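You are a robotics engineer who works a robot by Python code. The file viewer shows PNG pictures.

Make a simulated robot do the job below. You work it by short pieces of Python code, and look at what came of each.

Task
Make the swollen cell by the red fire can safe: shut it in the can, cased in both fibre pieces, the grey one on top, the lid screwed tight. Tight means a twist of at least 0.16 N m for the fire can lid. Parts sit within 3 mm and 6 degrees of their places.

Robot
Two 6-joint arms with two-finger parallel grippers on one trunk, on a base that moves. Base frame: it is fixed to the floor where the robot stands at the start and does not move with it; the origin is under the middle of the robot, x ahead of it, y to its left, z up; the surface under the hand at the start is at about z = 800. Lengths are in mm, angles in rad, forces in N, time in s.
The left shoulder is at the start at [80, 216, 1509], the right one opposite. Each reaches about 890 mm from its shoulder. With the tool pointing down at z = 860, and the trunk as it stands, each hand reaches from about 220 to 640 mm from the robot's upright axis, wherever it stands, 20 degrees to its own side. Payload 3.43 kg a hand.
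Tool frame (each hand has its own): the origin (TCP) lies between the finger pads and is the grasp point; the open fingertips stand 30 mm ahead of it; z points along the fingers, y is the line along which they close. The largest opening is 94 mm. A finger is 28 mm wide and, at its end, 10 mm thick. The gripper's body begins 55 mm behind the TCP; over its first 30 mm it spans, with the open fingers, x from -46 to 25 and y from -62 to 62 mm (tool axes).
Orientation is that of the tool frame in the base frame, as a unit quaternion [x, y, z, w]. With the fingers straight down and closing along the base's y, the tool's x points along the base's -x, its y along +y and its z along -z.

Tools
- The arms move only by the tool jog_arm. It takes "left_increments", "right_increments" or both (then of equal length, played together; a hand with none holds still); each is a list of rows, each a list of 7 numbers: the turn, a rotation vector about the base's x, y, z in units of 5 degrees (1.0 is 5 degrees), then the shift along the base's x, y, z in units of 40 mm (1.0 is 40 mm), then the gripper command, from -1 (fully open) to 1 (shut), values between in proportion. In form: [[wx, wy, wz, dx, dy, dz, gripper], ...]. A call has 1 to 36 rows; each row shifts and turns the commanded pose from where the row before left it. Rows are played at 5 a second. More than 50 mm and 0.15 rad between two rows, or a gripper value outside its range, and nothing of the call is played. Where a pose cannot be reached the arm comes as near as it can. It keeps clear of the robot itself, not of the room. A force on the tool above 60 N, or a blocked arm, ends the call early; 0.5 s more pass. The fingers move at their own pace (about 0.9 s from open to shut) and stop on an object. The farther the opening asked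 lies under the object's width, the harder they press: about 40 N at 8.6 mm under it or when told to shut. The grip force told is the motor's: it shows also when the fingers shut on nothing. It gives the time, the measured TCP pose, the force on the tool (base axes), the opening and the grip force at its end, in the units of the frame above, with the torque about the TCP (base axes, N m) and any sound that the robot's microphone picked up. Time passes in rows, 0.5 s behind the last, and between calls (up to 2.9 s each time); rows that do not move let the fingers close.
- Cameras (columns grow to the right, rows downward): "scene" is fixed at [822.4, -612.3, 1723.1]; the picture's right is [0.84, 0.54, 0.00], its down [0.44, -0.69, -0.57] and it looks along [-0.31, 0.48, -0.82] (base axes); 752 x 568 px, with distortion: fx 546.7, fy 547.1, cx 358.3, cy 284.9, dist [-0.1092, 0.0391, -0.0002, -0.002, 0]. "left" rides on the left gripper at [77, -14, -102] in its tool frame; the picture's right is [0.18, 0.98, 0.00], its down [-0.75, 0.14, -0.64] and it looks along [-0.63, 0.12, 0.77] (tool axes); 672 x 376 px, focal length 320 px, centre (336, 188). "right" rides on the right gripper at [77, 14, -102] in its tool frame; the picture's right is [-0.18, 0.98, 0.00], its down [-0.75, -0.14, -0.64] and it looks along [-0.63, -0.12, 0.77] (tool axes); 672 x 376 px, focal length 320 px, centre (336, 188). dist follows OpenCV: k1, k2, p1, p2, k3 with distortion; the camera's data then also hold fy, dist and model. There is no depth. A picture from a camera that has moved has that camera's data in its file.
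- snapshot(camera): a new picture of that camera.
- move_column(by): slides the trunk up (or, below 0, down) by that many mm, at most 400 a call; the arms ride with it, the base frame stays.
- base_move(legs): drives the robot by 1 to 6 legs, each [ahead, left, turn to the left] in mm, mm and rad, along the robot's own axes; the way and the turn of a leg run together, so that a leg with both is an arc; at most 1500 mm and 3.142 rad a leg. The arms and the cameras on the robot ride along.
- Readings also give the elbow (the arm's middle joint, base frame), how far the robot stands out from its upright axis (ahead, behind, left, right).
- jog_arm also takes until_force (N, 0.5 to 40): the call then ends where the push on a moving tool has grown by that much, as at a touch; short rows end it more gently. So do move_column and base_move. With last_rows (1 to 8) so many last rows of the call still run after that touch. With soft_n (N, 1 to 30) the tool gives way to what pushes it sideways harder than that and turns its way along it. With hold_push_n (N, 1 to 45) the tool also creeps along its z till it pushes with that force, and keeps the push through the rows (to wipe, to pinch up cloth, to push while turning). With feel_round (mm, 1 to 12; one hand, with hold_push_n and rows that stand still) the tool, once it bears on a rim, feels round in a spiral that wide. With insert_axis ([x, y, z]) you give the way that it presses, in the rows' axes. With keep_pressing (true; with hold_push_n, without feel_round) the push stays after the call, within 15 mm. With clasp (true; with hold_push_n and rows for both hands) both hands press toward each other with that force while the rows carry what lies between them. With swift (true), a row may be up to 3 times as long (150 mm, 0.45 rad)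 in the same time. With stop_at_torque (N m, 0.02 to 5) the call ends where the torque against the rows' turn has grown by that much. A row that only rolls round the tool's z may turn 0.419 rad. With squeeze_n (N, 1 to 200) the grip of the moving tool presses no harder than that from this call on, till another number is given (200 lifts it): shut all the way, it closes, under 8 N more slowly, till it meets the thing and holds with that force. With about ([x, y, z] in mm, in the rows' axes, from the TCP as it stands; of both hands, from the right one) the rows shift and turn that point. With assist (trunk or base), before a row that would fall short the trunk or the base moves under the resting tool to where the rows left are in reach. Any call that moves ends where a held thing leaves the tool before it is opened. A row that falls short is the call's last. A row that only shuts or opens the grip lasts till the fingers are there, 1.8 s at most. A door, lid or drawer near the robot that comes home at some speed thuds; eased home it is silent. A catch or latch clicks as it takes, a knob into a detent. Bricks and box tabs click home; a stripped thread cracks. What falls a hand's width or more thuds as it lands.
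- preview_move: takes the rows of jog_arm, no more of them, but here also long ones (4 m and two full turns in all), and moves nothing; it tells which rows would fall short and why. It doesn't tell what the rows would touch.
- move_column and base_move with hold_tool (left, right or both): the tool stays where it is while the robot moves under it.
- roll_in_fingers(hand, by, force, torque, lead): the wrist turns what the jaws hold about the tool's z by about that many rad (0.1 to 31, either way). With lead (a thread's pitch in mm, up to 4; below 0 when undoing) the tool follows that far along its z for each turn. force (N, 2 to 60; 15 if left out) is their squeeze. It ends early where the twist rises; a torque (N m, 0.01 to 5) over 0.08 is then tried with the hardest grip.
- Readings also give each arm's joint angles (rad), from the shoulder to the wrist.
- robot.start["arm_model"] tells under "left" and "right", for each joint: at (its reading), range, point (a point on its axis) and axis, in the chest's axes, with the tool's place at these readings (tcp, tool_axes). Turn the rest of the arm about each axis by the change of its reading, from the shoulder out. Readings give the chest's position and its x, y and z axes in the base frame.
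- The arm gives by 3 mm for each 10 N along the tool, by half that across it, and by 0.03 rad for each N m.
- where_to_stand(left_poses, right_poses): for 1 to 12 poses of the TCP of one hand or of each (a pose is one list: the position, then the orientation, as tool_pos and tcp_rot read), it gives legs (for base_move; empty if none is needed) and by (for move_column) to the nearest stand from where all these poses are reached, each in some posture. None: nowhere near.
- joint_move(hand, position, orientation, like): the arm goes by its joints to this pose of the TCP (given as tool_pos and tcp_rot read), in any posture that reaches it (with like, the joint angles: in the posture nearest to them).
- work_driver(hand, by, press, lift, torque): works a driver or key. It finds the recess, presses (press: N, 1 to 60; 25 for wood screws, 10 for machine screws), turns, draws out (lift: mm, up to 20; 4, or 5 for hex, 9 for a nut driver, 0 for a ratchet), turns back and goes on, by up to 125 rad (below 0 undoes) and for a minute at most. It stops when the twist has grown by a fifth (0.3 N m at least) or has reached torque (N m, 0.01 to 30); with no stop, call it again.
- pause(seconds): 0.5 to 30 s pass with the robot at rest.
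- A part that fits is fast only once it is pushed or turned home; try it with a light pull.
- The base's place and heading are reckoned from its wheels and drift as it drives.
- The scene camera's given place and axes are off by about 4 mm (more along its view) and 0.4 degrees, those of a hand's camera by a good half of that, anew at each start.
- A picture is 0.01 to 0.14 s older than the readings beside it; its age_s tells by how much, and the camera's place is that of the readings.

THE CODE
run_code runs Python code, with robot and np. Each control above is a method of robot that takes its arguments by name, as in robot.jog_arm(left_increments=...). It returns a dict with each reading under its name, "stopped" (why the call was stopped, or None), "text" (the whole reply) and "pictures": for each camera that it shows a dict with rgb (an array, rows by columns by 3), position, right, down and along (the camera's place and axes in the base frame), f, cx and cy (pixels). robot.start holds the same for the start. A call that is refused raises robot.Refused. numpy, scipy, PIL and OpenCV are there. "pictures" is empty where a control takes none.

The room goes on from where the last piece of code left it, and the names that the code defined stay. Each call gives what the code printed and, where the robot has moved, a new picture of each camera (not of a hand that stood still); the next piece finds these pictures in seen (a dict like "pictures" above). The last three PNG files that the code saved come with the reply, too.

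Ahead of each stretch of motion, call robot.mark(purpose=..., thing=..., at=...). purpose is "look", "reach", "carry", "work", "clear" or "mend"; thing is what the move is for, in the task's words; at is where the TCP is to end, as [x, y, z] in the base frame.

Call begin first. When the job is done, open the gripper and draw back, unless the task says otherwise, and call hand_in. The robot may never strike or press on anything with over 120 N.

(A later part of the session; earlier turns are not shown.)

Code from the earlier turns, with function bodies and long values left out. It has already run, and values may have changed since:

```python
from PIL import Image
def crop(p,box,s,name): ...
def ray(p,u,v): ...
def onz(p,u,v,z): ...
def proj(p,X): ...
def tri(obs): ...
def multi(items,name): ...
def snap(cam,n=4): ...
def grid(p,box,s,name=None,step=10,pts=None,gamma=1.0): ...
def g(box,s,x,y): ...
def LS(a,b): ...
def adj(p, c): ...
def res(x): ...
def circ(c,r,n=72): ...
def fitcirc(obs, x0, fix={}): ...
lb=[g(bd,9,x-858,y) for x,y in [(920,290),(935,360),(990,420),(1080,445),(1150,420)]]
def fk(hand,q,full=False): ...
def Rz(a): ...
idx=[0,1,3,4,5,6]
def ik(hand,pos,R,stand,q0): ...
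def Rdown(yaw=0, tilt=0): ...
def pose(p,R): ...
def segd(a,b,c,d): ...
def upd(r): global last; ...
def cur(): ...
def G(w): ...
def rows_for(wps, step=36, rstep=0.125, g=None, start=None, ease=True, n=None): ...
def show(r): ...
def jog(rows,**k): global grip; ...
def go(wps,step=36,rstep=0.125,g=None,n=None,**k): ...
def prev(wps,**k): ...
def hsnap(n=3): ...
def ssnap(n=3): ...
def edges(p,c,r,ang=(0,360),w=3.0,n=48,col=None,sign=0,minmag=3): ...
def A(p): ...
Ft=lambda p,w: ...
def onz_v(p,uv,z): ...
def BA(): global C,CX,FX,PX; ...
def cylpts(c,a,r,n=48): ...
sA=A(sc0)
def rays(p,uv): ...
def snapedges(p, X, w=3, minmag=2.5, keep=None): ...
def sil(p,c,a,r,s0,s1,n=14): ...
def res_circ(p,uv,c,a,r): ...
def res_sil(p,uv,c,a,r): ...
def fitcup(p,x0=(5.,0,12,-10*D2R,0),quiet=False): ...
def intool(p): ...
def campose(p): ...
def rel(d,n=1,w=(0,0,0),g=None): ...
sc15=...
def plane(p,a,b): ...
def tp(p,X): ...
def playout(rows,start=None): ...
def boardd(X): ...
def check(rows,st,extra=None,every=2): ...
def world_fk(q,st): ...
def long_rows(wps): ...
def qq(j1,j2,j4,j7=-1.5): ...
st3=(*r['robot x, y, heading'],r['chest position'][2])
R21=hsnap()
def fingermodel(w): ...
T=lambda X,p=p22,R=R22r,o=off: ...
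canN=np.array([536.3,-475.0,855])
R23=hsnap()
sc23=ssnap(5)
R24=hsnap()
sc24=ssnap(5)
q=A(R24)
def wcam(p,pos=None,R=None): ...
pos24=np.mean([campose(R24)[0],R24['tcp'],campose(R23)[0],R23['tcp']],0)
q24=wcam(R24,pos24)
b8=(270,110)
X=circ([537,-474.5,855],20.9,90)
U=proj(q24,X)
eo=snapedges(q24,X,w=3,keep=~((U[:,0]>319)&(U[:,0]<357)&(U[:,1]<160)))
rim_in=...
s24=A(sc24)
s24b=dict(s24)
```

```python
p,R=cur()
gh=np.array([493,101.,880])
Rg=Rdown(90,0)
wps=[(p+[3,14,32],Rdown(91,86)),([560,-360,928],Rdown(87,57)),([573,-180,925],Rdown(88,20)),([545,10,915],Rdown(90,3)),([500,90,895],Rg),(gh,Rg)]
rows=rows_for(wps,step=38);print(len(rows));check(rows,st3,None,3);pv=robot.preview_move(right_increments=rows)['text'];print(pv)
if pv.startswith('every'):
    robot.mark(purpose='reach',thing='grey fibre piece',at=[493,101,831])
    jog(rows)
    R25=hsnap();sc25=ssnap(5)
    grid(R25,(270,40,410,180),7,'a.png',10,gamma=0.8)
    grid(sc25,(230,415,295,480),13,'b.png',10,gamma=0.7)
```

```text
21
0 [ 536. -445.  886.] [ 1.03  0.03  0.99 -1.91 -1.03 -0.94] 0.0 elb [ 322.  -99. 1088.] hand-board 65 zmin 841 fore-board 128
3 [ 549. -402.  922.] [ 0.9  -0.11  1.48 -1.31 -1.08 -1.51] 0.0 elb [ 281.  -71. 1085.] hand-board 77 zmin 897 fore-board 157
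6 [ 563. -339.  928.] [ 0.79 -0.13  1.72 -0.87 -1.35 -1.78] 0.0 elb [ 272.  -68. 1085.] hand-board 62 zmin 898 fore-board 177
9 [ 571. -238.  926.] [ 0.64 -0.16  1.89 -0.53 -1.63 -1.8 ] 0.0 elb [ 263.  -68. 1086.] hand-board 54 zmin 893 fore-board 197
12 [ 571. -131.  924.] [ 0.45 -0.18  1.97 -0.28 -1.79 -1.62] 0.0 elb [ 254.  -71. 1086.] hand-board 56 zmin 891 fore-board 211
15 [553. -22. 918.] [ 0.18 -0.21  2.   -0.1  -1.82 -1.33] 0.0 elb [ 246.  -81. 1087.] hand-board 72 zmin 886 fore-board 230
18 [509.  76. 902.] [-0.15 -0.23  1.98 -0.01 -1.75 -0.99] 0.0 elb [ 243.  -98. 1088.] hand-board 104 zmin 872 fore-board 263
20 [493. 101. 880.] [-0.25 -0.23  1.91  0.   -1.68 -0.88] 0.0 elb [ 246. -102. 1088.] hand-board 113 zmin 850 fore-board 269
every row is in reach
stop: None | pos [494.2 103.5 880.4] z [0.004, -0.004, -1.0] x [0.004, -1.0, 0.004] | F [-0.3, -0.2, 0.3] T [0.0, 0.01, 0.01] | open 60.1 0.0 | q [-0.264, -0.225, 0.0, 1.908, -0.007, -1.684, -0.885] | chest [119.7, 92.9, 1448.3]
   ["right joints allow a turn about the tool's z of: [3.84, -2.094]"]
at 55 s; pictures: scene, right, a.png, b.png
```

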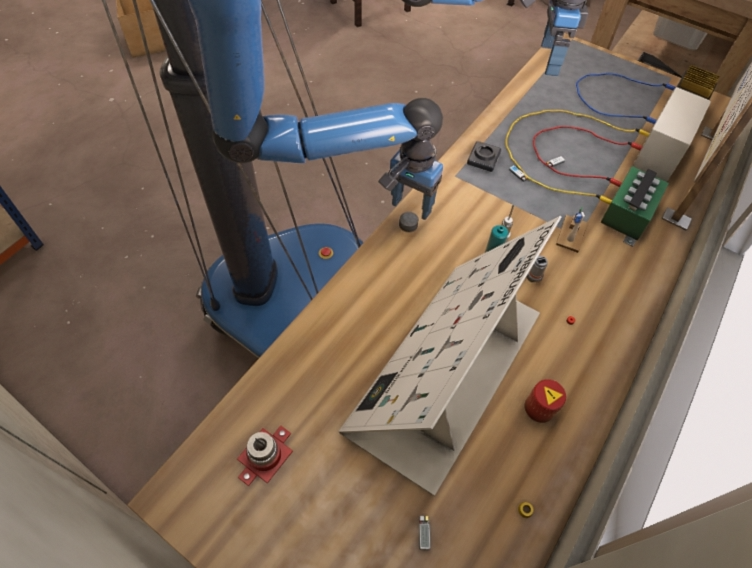

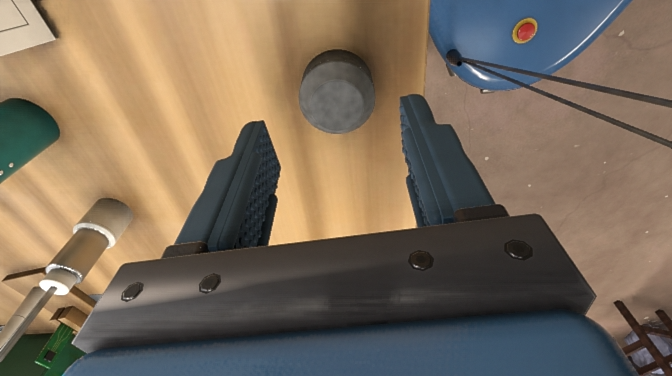

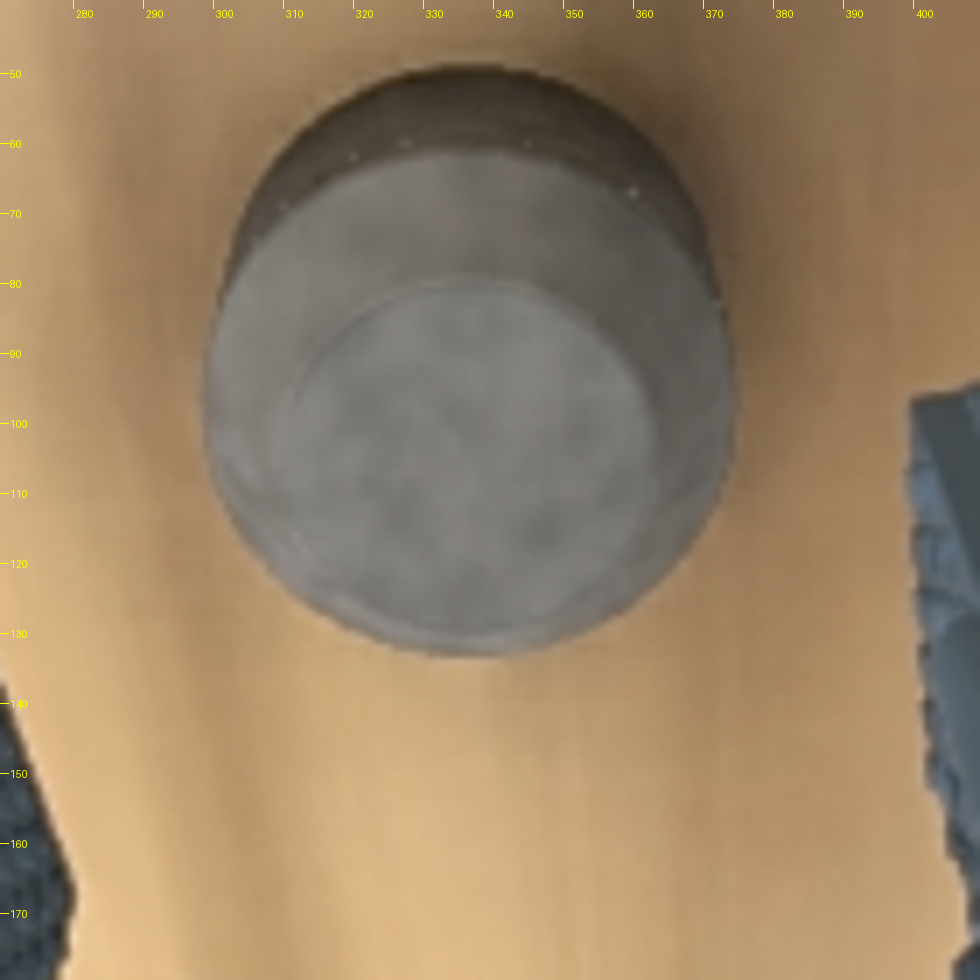

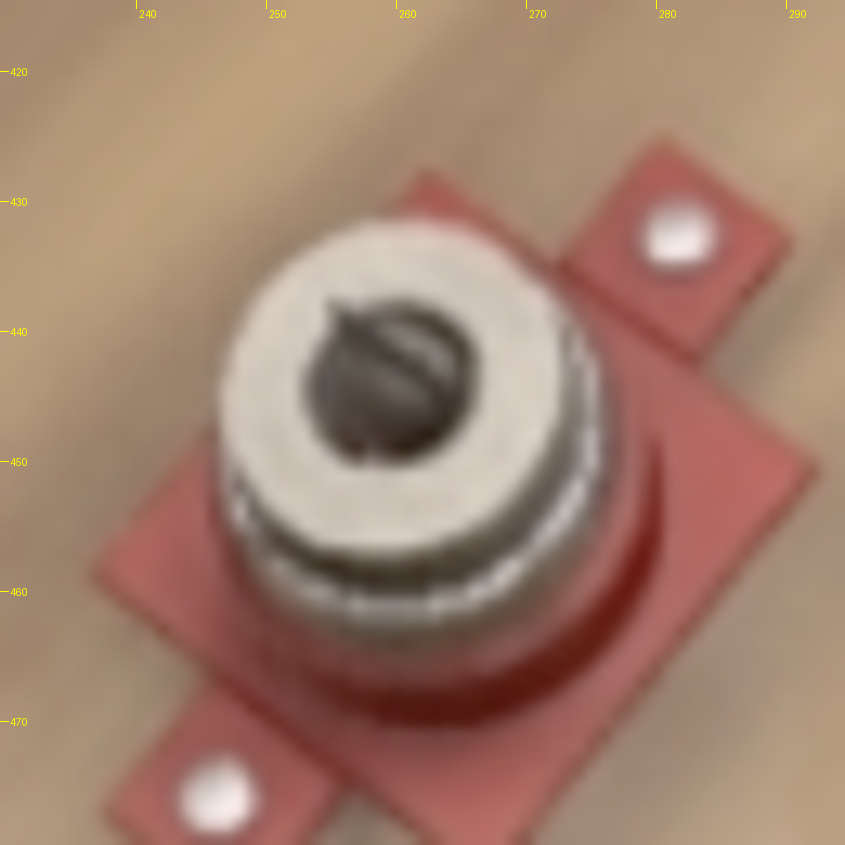

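```python
q25=wcam(R25);b9=(270,40);pos25=(campose(R25)[0]+R25['tcp'])/2
gb=[g(b9,7,*q) for q in [(245,215),(290,142),(370,85),(470,63),(570,85),(650,145),(695,215)]]
xb,e=fitcirc([(q25,gb)],[494,102,799,21],{2:799});print('bottom',xb,e)
sh=[g(b9,7,*q) for q in [(204,410),(235,280),(330,180),(470,147),(600,180),(700,275),(738,410),(700,530),(600,620),(470,658),(330,618),(235,520)]]
xs,e=fitcirc([(q25,sh)],[494,102,818,21],{3:20.9});print('shoulder r=20.9',xs,e,fitcirc([(q25,sh)],[494,102,818,21],{0:xb[0],1:xb[1]}))
tp_=[g(b9,7,*q) for q in [(278,450),(330,325),(470,272),(600,325),(657,450),(600,578),(470,633),(335,580)]]
print('top',fitcirc([(q25,tp_)],[494,102,825,14],{0:xs[0],1:xs[1]}),pos25)
```

```text
bottom [493.55  99.49 799.    20.25] 0.04222457760497737
shoulder r=20.9 [493.68 100.61 817.33  20.9 ] 0.14679677866243454 (array([493.55,  99.49, 819.86,  20.58]), 0.1560784576962522)
top (array([493.68, 100.61, 824.72,  14.45]), 0.17267819594396197) [494.39 103.83 880.68]
at 55 s; pictures: none, as the robot has not moved
```

```python
robot.mark(purpose='reach',thing='grey fibre piece',at=[493.6,100.3,831.5])
d=np.array([493.6,100.3,831.5])-pos25
jog(rel([d[0]*.5,d[1]*.5,-10],1)+rel([d[0]*.5,d[1]*.5,-18],1)+rel([0,0,-14],1)+rel([0,0,d[2]+42],1))
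R26=hsnap()
jog(rel([0,0,0],3,g=1.0),squeeze_n=30)
R27=hsnap()
robot.mark(purpose='carry',thing='grey fibre piece',at=[537,-474,912])
jog(rel([0,0,4],1)+rel([3,-4,26],2))
R28=hsnap()
a1=grid(R27,(270,80,400,200),5.5,gamma=.7);b1=grid(R28,(270,80,400,200),5.5,gamma=.7)
o=Image.new('RGB',(1430,660));o.paste(a1,(0,0));o.paste(b1,(715,0));o.save('a.png')
```

```text
stop: None | pos [492.7  98.9 830.9] z [0.003, -0.006, -1.0] x [0.003, -1.0, 0.006] | F [0.6, 0.5, -1.1] T [-0.03, 0.01, 0.01] | open 60.1 0.1 | q [-0.251, -0.223, 0.0, 1.749, -0.005, -1.525, -0.894] | chest [119.5, 92.9, 1448.3]
   ["right joints allow a turn about the tool's z of: [3.84, -2.094]"]
stop: None | pos [492.3  98.5 830.9] z [0.001, -0.004, -1.0] x [0.003, -1.0, 0.004] | F [0.3, 0.2, 0.6] T [-0.04, 0.0, 0.0] | open 40.6 27.5 | q [-0.251, -0.225, 0.0, 1.751, -0.005, -1.527, -0.895] | chest [119.4, 92.8, 1448.3]
   ["right joints allow a turn about the tool's z of: [3.84, -2.094]"]
stop: None | pos [496.1  94.5 860.1] z [0.001, -0.004, -1.0] x [0.004, -1.0, 0.004] | F [-0.3, 0.0, -0.6] T [0.0, 0.0, 0.04] | open 40.6 27.0 | q [-0.23, -0.232, 0.0, 1.854, -0.005, -1.623, -0.916] | chest [119.3, 92.8, 1448.3]
   ["right joints allow a turn about the tool's z of: [3.84, -2.094]"]
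at 59 s; pictures: scene, right, a.png
```

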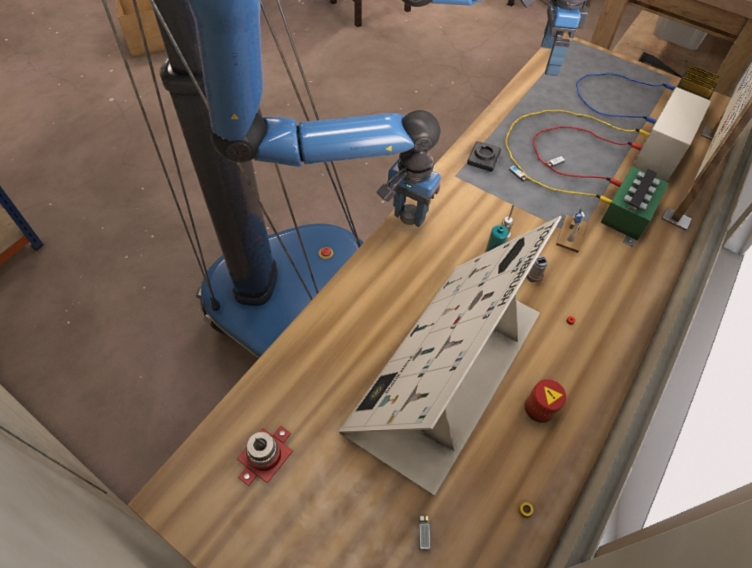

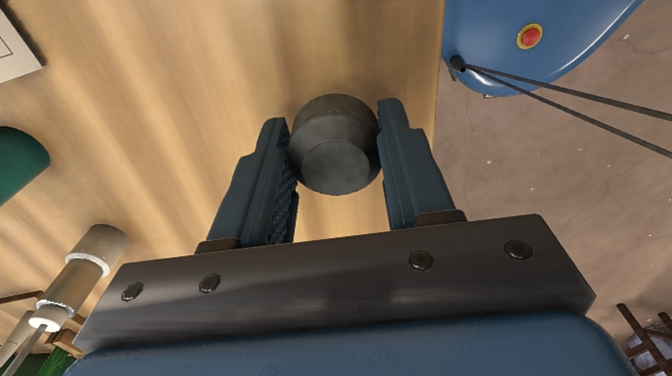

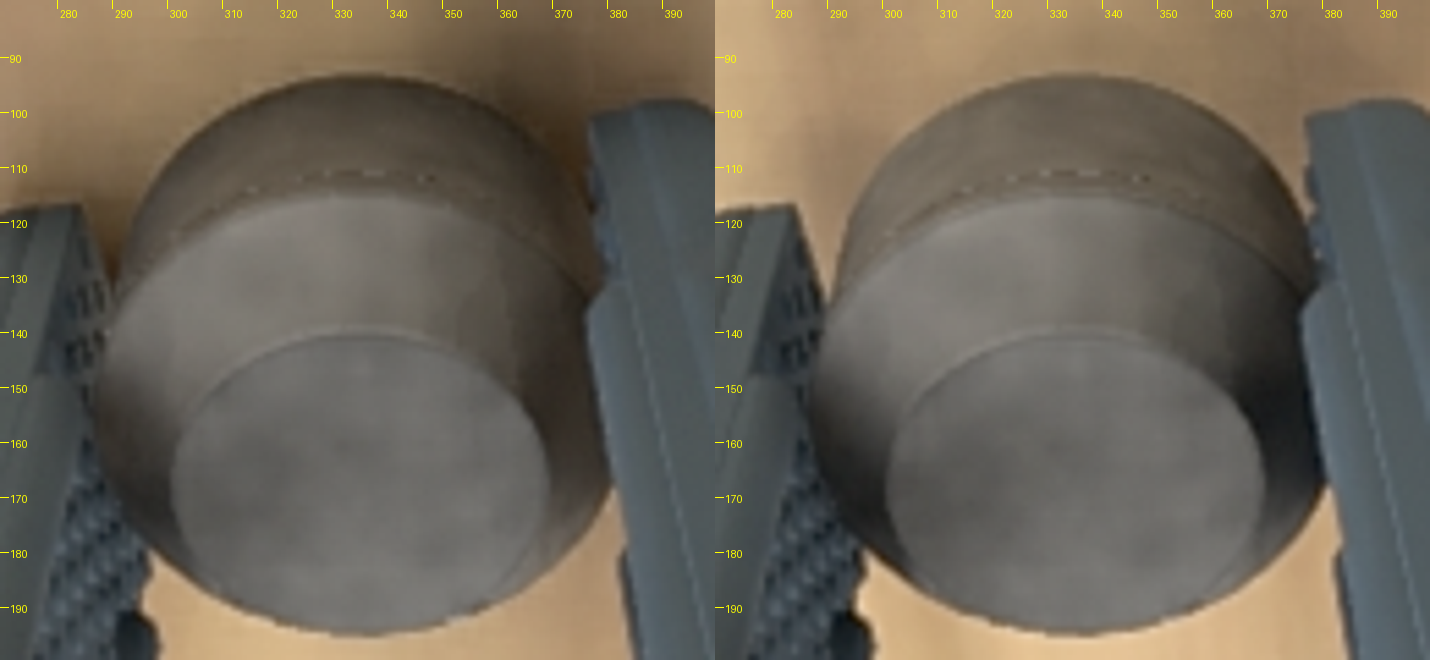

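```python
qt=intool(R28);b10=(270,80)
gbot=[g(b10,5.5,x-715,y) for x,y in [(850,225),(890,158),(970,97),(1075,72),(1180,98),(1260,160),(1295,215)]]
gtop=[g(b10,5.5,x-715,y) for x,y in [(886,485),(930,385),(1010,338),(1075,328),(1150,340),(1230,392),(1267,485),(1240,570),(1160,622),(1075,635),(990,620),(915,570)]]
for z in (31,32,33): print('bot',fitcirc([(qt,gbot)],[0,0,z,20.5],{2:z}))
print('top',fitcirc([(qt,gtop)],[0,0,6,14.45],{3:14.45}),fitcirc([(qt,gtop)],[0,0,6,14.45],{2:6.2}))
xg=fitcirc([(qt,gbot)],[0,0,32,20.5],{2:32})[0]
gtool=np.array([xg[0],xg[1],32])
Rg=Rdown(90,0)
pre=np.array([536.8,-474.3,881])-Rg@gtool
wps=[([525,55,895],Rg),([568,-60,918],Rg),([570,-220,925],Rg),([548,-400,925],Rg),([538,-462,920],Rg),(pre,Rg)]
rows=rows_for(wps,step=34);print(len(rows),pre);check(rows,st3,None,3);pv=robot.preview_move(right_increments=rows)['text'];print(pv)
if pv.startswith('every'):
    robot.mark(purpose='carry',thing='grey fibre piece',at=[float(pre[0]),float(pre[1]),888.])
    jog(rows)
    R29=hsnap();sc29=ssnap(5)
    grid(R29,(270,30,400,200),6,'a.png',10,gamma=0.8)
    grid(sc29,(215,395,305,495),9,'b.png',10,gamma=0.7)
```

```text
bot (array([ 0.79, -0.28, 31.  , 19.9 ]), 0.12704299404460767)
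bot (array([ 0.22, -0.4 , 32.  , 20.05]), 0.12799523507865881)
bot (array([-0.35, -0.51, 33.  , 20.2 ]), 0.12894747611310886)
top (array([-1.06, -0.29,  4.67, 14.45]), 0.14866776427820225) (array([-2.17, -0.51,  6.2 , 14.65]), 0.15078018477539276)
20 [ 536.4  -474.08  913.  ]
0 [502.  88. 868.] [-0.2  -0.23  1.87 -0.   -1.64 -0.95] 0.0 elb [ 244. -100. 1088.] hand-board 97 zmin 838 fore-board 254
3 [544.  19. 906.] [ 0.1  -0.22  1.98 -0.   -1.76 -1.24] 0.0 elb [ 243.  -85. 1088.] hand-board 75 zmin 876 fore-board 232
6 [568. -77. 919.] [ 0.45 -0.19  1.99 -0.   -1.8  -1.59] 0.0 elb [ 251.  -71. 1087.] hand-board 58 zmin 889 fore-board 216
9 [ 570. -176.  924.] [ 0.78 -0.13  1.96 -0.   -1.82 -1.92] 0.0 elb [ 272.  -68. 1085.] hand-board 57 zmin 894 fore-board 215
12 [ 567. -276.  925.] [ 1.05 -0.01  1.83 -0.   -1.82 -2.19] 0.0 elb [ 309.  -91. 1087.] hand-board 58 zmin 895 fore-board 216
15 [ 552. -375.  925.] [ 1.28  0.14  1.65 -0.   -1.79 -2.41] 0.0 elb [ 341. -137. 1096.] hand-board 69 zmin 895 fore-board 226
18 [ 538. -464.  919.] [ 1.43  0.32  1.39 -0.   -1.71 -2.56] 0.0 elb [ 363. -196. 1117.] hand-board 112 zmin 889 fore-board 253
19 [ 536. -474.  913.] [ 1.44  0.34  1.34 -0.   -1.68 -2.58] 0.0 elb [ 366. -204. 1120.] hand-board 118 zmin 883 fore-board 255
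every row is in reach
stop: None | pos [ 535.2 -475.1  913.7] z [0.0, 0.0, -1.0] x [-0.003, -1.0, -0.0] | F [0.0, -0.2, -1.0] T [0.0, 0.0, -0.05] | open 40.6 27.1 | q [1.438, 0.344, 0.0, 1.339, 0.002, -1.681, -2.578] | chest [119.4, 92.8, 1448.3]
   ["right joints allow a turn about the tool's z of: [5.585, -0.349]"]
at 63 s; pictures: scene, right, a.png, b.png
```

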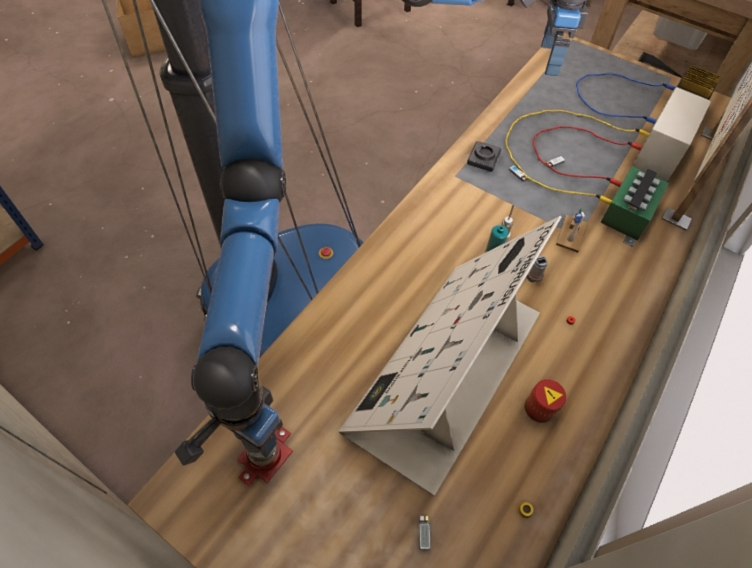

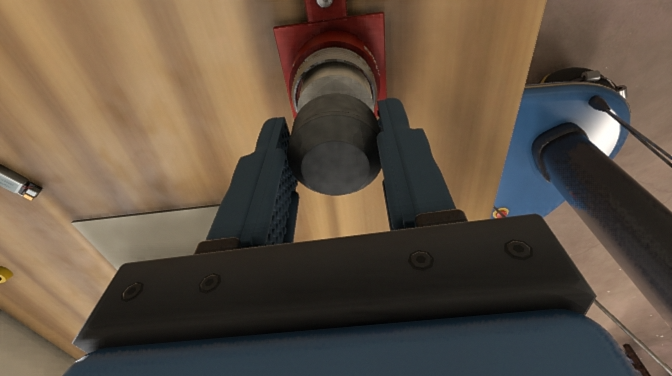

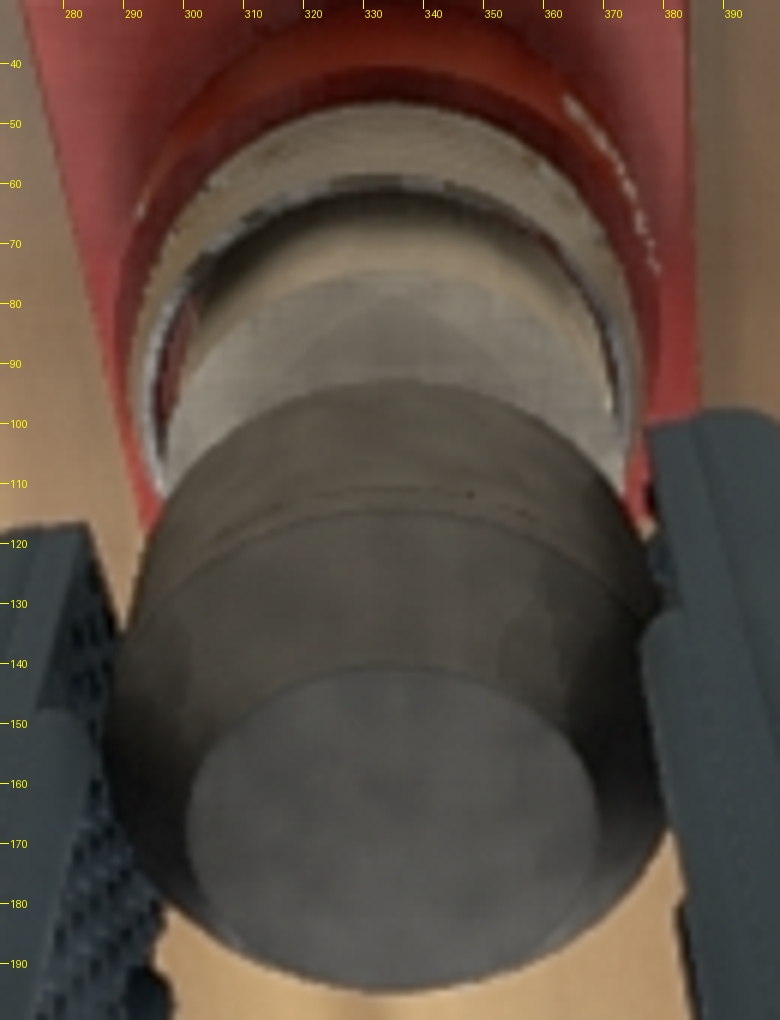

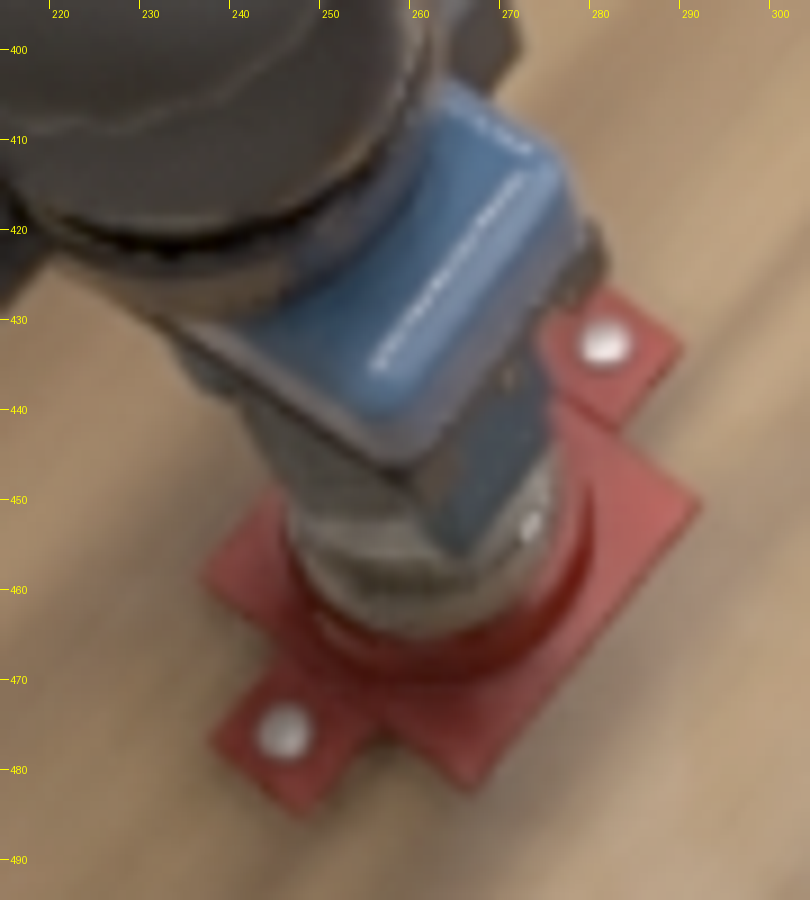

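```python
pos29=(campose(R29)[0]+R29['tcp'])/2;q29=wcam(R29,pos29);b11=(270,30);print(pos29)
c29=[g(b11,6,*q) for q in [(165,470),(178,410),(225,335),(300,286),(395,268),(480,283),(560,335),(607,405),(622,470)]]
r29=[g(b11,6,*q) for q in [(156,420),(162,350),(205,270),(285,212),(385,190),(480,207),(555,255),(605,330),(618,400)]]
print('cup',fitcirc([(q29,c29),(q24,eo)],[537,-474.5,855,20.9]),fitcirc([(q29,c29)],[537,-474.5,856,20.9],{2:856}))
print('rim',fitcirc([(q29,r29),(q24,rim_in)],[537,-474.5,840,22]),fitcirc([(q29,r29)],[537,-474.5,840,22],{2:841}))
th=[g(b11,6,*q) for q in [(132,380),(150,280),(210,180),(290,120),(385,98),(480,118),(565,180),(620,270),(640,370)]]
print('thread foot',fitcirc([(q29,th)],[537,-475,828,25],{0:537.3,1:-475.3}))
print('cap',pos29+campose(R29)[1]@np.array([-0.5,-0.3,32]))
```

```text
[ 534.98 -474.48  913.57]
cup (array([ 536.38, -472.93,  856.74,   20.83]), 0.1972957318329512) (array([ 535.7 , -473.  ,  856.  ,   20.63]), 0.03545044215415226)
rim (array([ 536.71, -473.62,  843.32,   22.31]), 0.406124323367148) (array([ 536.41, -472.9 ,  841.  ,   22.39]), 0.09824646330119094)
thread foot (array([ 537.3 , -475.3 ,  832.26,   24.93]), 0.966467928291583)
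cap [ 535.27 -473.96  881.57]
at 63 s; pictures: none, as the robot has not moved
```

```python
robot.mark(purpose='carry',thing='grey fibre piece',at=[535.6,-473.9,888])
jog(rel([0.6,0.6,-5],1)+rel([0,0,-15],3)+rel([0,0,-8],4),until_force=3.5)
R30=hsnap();sc30=ssnap(3)
print(campose(R30)[0])
grid(R30,(270,50,400,200),6.5,'a.png',10,gamma=0.7)
```

```text
stop: None | pos [ 538.4 -473.5  886.3] z [-0.0, -0.003, -1.0] x [-0.003, -1.0, 0.003] | F [-1.1, -0.5, 2.6] T [-0.03, 0.0, 0.06] | open 40.6 27.2 | q [1.435, 0.347, 0.0, 1.248, 0.0, -1.593, -2.574] | chest [119.4, 92.7, 1448.4]
   ["right joints allow a turn about the tool's z of: [5.585, -0.349]"]
[ 536.9  -471.89  886.89]
at 65 s; pictures: scene, right, a.png
```

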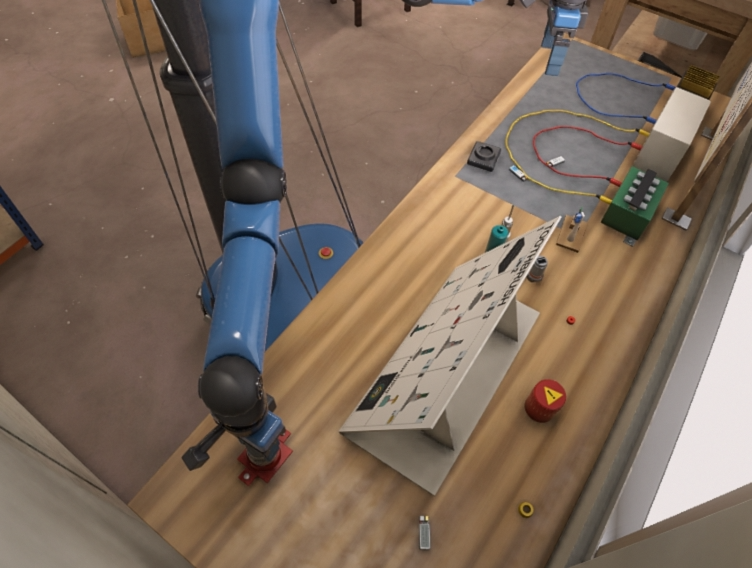

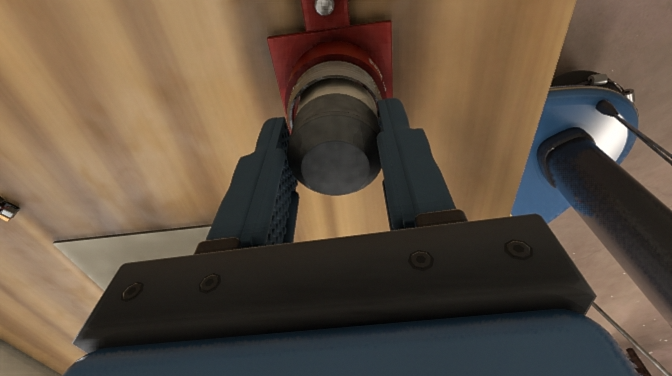

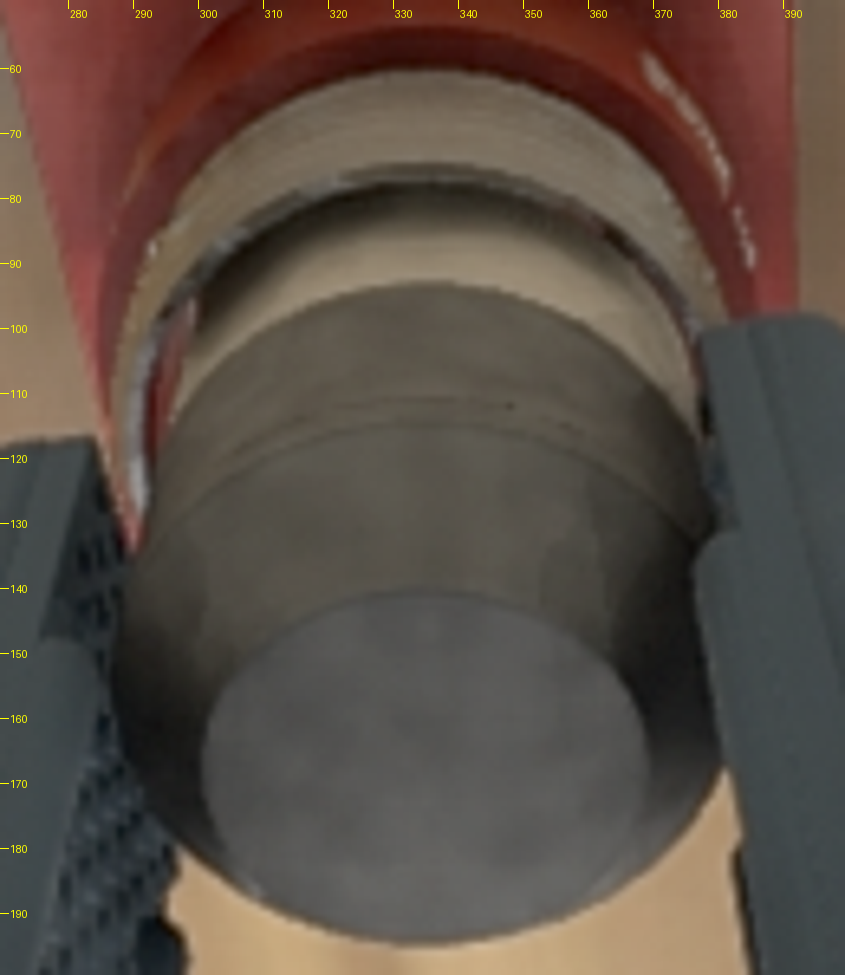

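```python
robot.mark(purpose='clear',thing='grey fibre piece',at=[537,-473,935])
jog(rel([0,0,0],1,g=G(76)))
R31=hsnap()
jog(rel([0,0,10],1)+rel([0,0,26],1)+rel([0,0,12],1))
R32=hsnap();sc32=ssnap(3)
a1=grid(R31,(270,50,400,200),5.5,gamma=.7);b1=grid(R32,(270,10,400,160),5.5,gamma=.7)
o=Image.new('RGB',(1430,825));o.paste(a1,(0,0));o.paste(b1,(715,0));o.save('a.png')
grid(sc32,(215,395,305,495),9,'b.png',10,gamma=0.7)
```

```text
stop: None | pos [ 537.4 -472.8  886.1] z [-0.0, -0.003, -1.0] x [-0.003, -1.0, 0.003] | F [-0.9, 0.4, 0.1] T [0.0, 0.03, 0.01] | open 76.3 0.0 | q [1.435, 0.344, 0.0, 1.25, 0.0, -1.592, -2.574] | chest [119.5, 92.8, 1448.3]
   ["right joints allow a turn about the tool's z of: [5.585, -0.349]"]
stop: None | pos [ 537.4 -473.7  932.6] z [-0.0, -0.003, -1.0] x [-0.003, -1.0, 0.003] | F [-0.4, -0.4, -0.3] T [-0.01, 0.05, 0.01] | open 76.3 0.1 | q [1.435, 0.342, 0.0, 1.405, 0.0, -1.744, -2.574] | chest [119.5, 92.7, 1448.3]
   ["right joints allow a turn about the tool's z of: [5.585, -0.349]"]
at 67 s; pictures: scene, right, a.png, b.png
```

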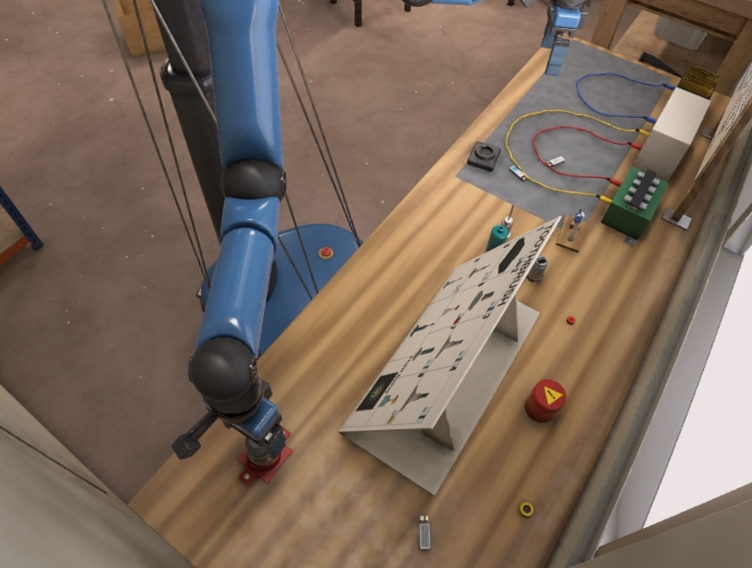

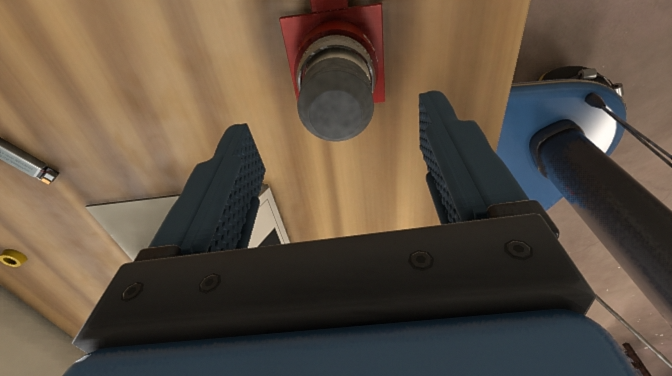

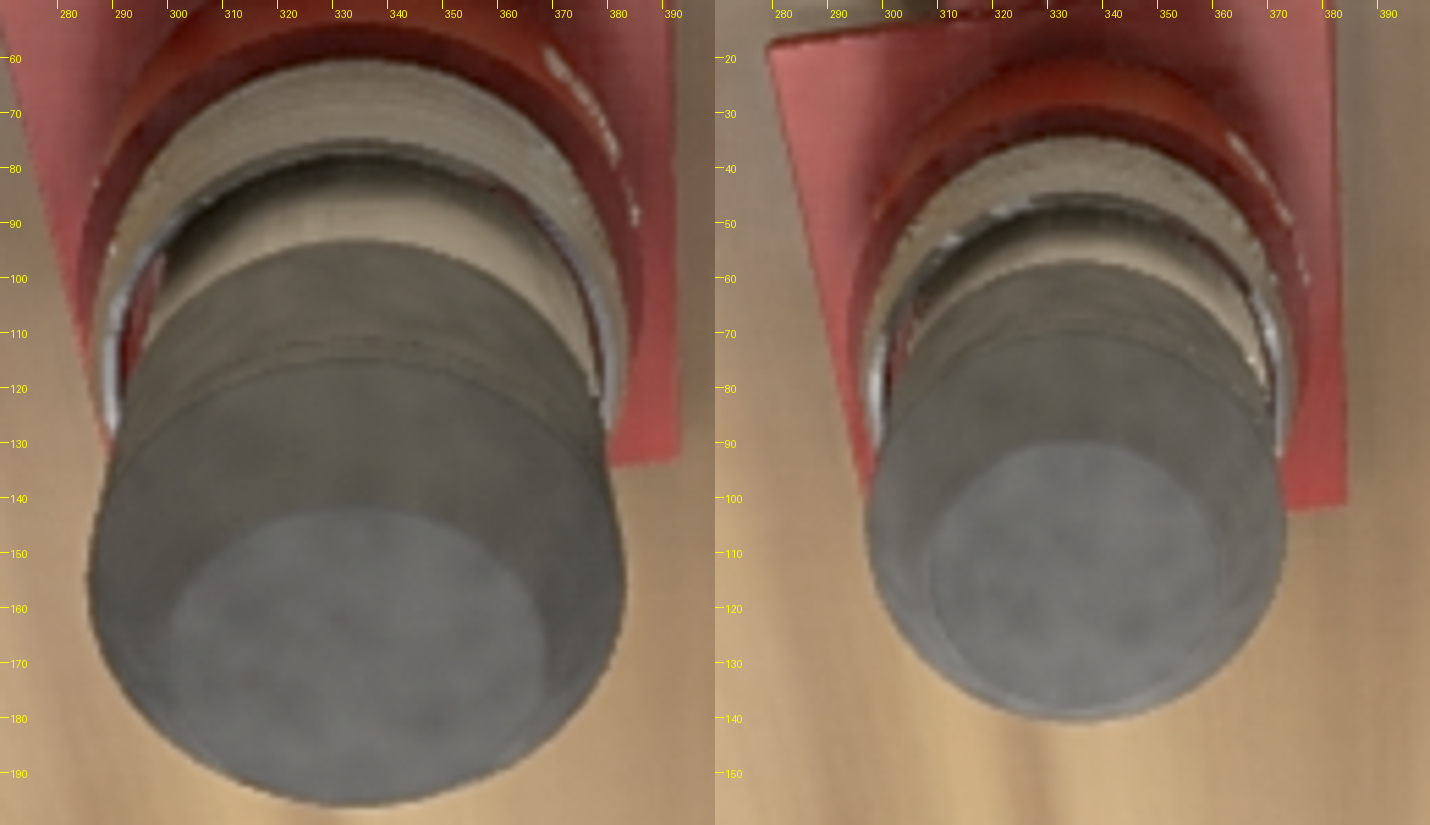

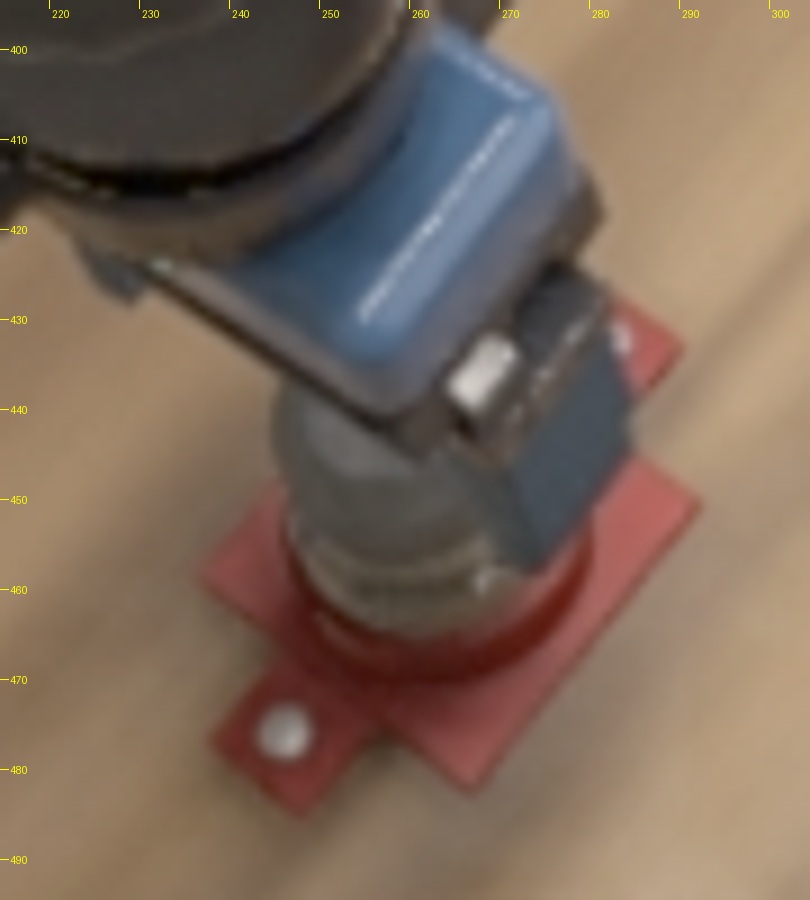

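```python
print('lid bottom',fitcirc([(sA,lb)],[903,-140,799,27],{2:799}))
for z in (855,860,865):print(z,fitcirc([(sA,edges(sA,[904,-140,860],27.3,w=2))],[904,-140,z,27],{2:z}))
for z in (1055,1063,1070):print(z,onz(sA,431.5,427.5,z),onz(sA,560.5,216,z))
print(onz(sA,434,494.5,801),onz(sA,339,431,803),onz(sA,539,312,801),onz(sA,453.5,449,802),onz(sA,517,338,802))
lidN=np.array([904,-141,860.])+[-2,-3,0]
for st in [(235,118,0.432,1509),(240,100,0.432,1509),(235,90,0.432,1509),(228,90,0.432,1509)]:
    print(st)
    for n,p_ in [('lid',lidN+[0,0,6]),('up',lidN+[0,0,50]),('s1',[895,-280,985]),('s2',[868,-420,1020]),('s3',[780,-465,1010]),('can',[537,-474,895]),('canup',[537,-474,975])]:
        q,e,J=ik('right',p_,Rdown(90),st,[0.6,0.5,0,1,0,-1.5,-2]);fa=J[4]+np.linspace(0,1,60)[:,None]*(J[5]-J[4]);print('  ',n,q[idx],round(e,1),round(boardd(fa).min()))
```

```text
lid bottom (array([ 903.42, -140.91,  799.  ,   26.94]), 0.06523407044495544)
855 (array([ 904.34, -136.23,  855.  ,   27.35]), 0.6751224980452988)
860 (array([ 903.86, -138.99,  860.  ,   27.19]), 0.6712134776368752)
865 (array([ 903.39, -141.76,  865.  ,   27.04]), 0.6673044570526416)
1055 [ 774.39 -369.57 1055.  ] [ 786.48   54.28 1055.  ]
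1063 [ 774.97 -372.51 1063.  ] [ 786.91   46.22 1063.  ]
1070 [ 775.48 -375.09 1070.  ] [ 787.29   39.17 1070.  ]
[ 814.39 -373.99  801.  ] [ 624.08 -367.46  803.  ] [825.77  45.13 801.  ] [ 806.27 -289.97  802.  ] [811.54 -33.36 802.  ]
(235, 118, 0.432, 1509)
   lid [ 0.63  0.62  0.53 -0.   -1.15 -1.77] 0.0 57
   up [ 0.63  0.51  0.87 -0.   -1.38 -1.77] 0.0 74
   s1 [ 0.87  0.59  0.97 -0.   -1.56 -2.01] 0.0 128
   s2 [ 1.11  0.81  0.68 -0.   -1.49 -2.24] 0.0 170
   s3 [ 1.26  0.65  0.94 -0.   -1.6  -2.4 ] 0.0 161
   can [ 1.69  0.29  1.16 -0.   -1.46 -2.83] 0.0 245
   canup [ 1.69  0.27  1.45 -0.   -1.72 -2.83] 0.0 279
(240, 100, 0.432, 1509)
   lid [ 0.59  0.56  0.63 -0.   -1.19 -1.73] 0.0 52
   up [ 0.59  0.48  0.93 -0.   -1.4  -1.73] 0.0 71
   s1 [ 0.85  0.55  1.05 -0.   -1.6  -1.99] 0.0 124
   s2 [ 1.09  0.73  0.83 -0.   -1.56 -2.23] 0.0 163
   s3 [ 1.25  0.59  1.05 -0.   -1.64 -2.39] 0.0 158
   can [ 1.69  0.23  1.25 -0.   -1.48 -2.83] 0.0 245
   canup [ 1.69  0.22  1.52 -0.   -1.74 -2.83] 0.0 279
(235, 90, 0.432, 1509)
   lid [ 0.57  0.58  0.59 -0.   -1.18 -1.71] 0.0 54
   up [ 0.57  0.49  0.9  -0.   -1.4  -1.71] 0.0 72
   s1 [ 0.83  0.55  1.05 -0.   -1.59 -1.97] 0.0 124
   s2 [ 1.07  0.72  0.85 -0.   -1.57 -2.21] 0.0 162
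   s3 [ 1.23  0.58  1.08 -0.   -1.65 -2.37] 0.0 158
   can [ 1.67  0.21  1.28 -0.   -1.49 -2.81] 0.0 245
   canup [ 1.67  0.19  1.55 -0.   -1.75 -2.81] 0.0 279
(228, 90, 0.432, 1509)
   lid [ 0.57  0.63  0.5  -0.   -1.13 -1.71] 0.0 59
   up [ 0.57  0.52  0.86 -0.   -1.37 -1.71] 0.0 75
   s1 [ 0.82  0.57  1.   -0.   -1.58 -1.96] 0.0 126
   s2 [ 1.06  0.75  0.8  -0.   -1.55 -2.2 ] 0.0 164
   s3 [ 1.22  0.59  1.05 -0.   -1.64 -2.36] 0.0 159
   can [ 1.65  0.22  1.27 -0.   -1.49 -2.79] 0.0 245
   canup [ 1.65  0.2   1.55 -0.   -1.75 -2.79] 0.0 280
at 67 s; pictures: none, as the robot has not moved
```

```python
robot.mark(purpose='reach',thing='fire can lid',at=[901,-144,871])
show(upd(robot.move_column(by=60)))
r=upd(robot.base_move(legs=[[106,-38,0]]));show(r);print(r['robot x, y, heading'])
st4=(*r['robot x, y, heading'],r['chest position'][2])
R33=hsnap();sc33=ssnap(4)
lidN=np.array([901.,-144,863])
RL=Rdown(90)
wps=[([780,-466,1003],RL),([868,-420,1010],RL),([896,-280,985],RL),([901,-165,950],RL),([901,-144,925],RL)]
rows=rows_for(wps,step=38);print(len(rows));check(rows,st4,np.array([[x,y,z] for x in (-25,25) for y in (-62,62) for z in (-55,-85)]),1);pv=robot.preview_move(right_increments=rows)['text'];print(pv)
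grid(sc33,(230,415,295,480),12,'a.png',10,gamma=0.7)
```

```text
stop: None | pos [ 537.9 -473.1  992.8] z [-0.0, -0.003, -1.0] x [-0.003, -1.0, 0.003] | F [-0.2, 0.0, 0.2] T [0.01, 0.02, 0.03] | open 76.3 0.1 | q [1.435, 0.342, 0.0, 1.407, 0.0, -1.747, -2.574] | chest [119.4, 92.1, 1506.8]
stop: None | pos [ 643.2 -464.3  995.1] z [0.003, -0.0, -1.0] x [-0.006, -1.0, -0.0] | F [-0.3, 0.8, 0.2] T [-0.01, -0.04, 0.03] | open 76.3 0.0 | q [1.435, 0.344, 0.0, 1.407, 0.0, -1.747, -2.574] | chest [226.6, 100.8, 1507.4]
[228.4, 101.6, 0.423]
17
0 [ 656. -465.  996.] [ 1.41  0.36  1.38  0.   -1.74 -2.55] 0.0 elb [ 480. -199. 1182.] hand-board 80 zmin 966 fore-board 201
1 [ 684. -465.  997.] [ 1.36  0.41  1.31  0.   -1.72 -2.51] 0.0 elb [ 495. -207. 1190.] hand-board 71 zmin 967 fore-board 186
2 [ 719. -466.  999.] [ 1.31  0.48  1.2   0.   -1.69 -2.45] 0.0 elb [ 517. -218. 1204.] hand-board 58 zmin 969 fore-board 170
3 [ 753. -466. 1001.] [ 1.26  0.56  1.08  0.   -1.64 -2.41] 0.0 elb [ 539. -229. 1220.] hand-board 47 zmin 971 fore-board 159
4 [ 787. -466. 1003.] [ 1.22  0.65  0.94 -0.   -1.59 -2.36] 0.0 elb [ 564. -239. 1241.] hand-board 47 zmin 973 fore-board 155
5 [ 824. -454. 1007.] [ 1.16  0.73  0.8  -0.   -1.53 -2.31] 0.0 elb [ 590. -243. 1263.] hand-board 49 zmin 977 fore-board 155
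6 [ 856. -434. 1009.] [ 1.1   0.79  0.7  -0.   -1.48 -2.24] 0.0 elb [ 611. -239. 1279.] hand-board 41 zmin 979 fore-board 160
7 [ 872. -411. 1010.] [ 1.05  0.78  0.71 -0.   -1.49 -2.2 ] 0.0 elb [ 618. -227. 1277.] hand-board 38 zmin 980 fore-board 160
8 [ 882. -381. 1006.] [ 1.    0.74  0.78 -0.   -1.52 -2.15] 0.0 elb [ 617. -210. 1264.] hand-board 44 zmin 976 fore-board 154
9 [ 889. -345.  999.] [ 0.94  0.68  0.86 -0.   -1.54 -2.09] 0.0 elb [ 613. -189. 1250.] hand-board 51 zmin 969 fore-board 144
10 [ 894. -307.  991.] [ 0.87  0.63  0.93 -0.   -1.56 -2.02] 0.0 elb [ 608. -168. 1236.] hand-board 56 zmin 961 fore-board 134
11 [ 897. -271.  983.] [ 0.81  0.59  0.98 -0.   -1.57 -1.96] 0.0 elb [ 603. -150. 1226.] hand-board 56 zmin 953 fore-board 125
12 [ 899. -236.  975.] [ 0.75  0.55  1.02 -0.   -1.57 -1.9 ] 0.0 elb [ 598. -133. 1218.] hand-board 57 zmin 945 fore-board 117
13 [ 900. -201.  966.] [ 0.69  0.52  1.04 -0.   -1.56 -1.84] 0.0 elb [ 594. -118. 1211.] hand-board 59 zmin 936 fore-board 109
14 [ 901. -170.  953.] [ 0.63  0.5   1.03 -0.   -1.53 -1.78] 0.0 elb [ 592. -105. 1208.] hand-board 63 zmin 923 fore-board 100
15 [ 901. -151.  936.] [ 0.6   0.5   0.98 -0.   -1.48 -1.74] 0.0 elb [ 593.  -98. 1208.] hand-board 71 zmin 906 fore-board 89
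16 [ 901. -144.  925.] [ 0.58  0.51  0.93 -0.   -1.44 -1.73] 0.0 elb [ 595.  -95. 1209.] hand-board 76 zmin 895 fore-board 82
every row is in reach
at 70 s; pictures: scene, right, left, a.png
```

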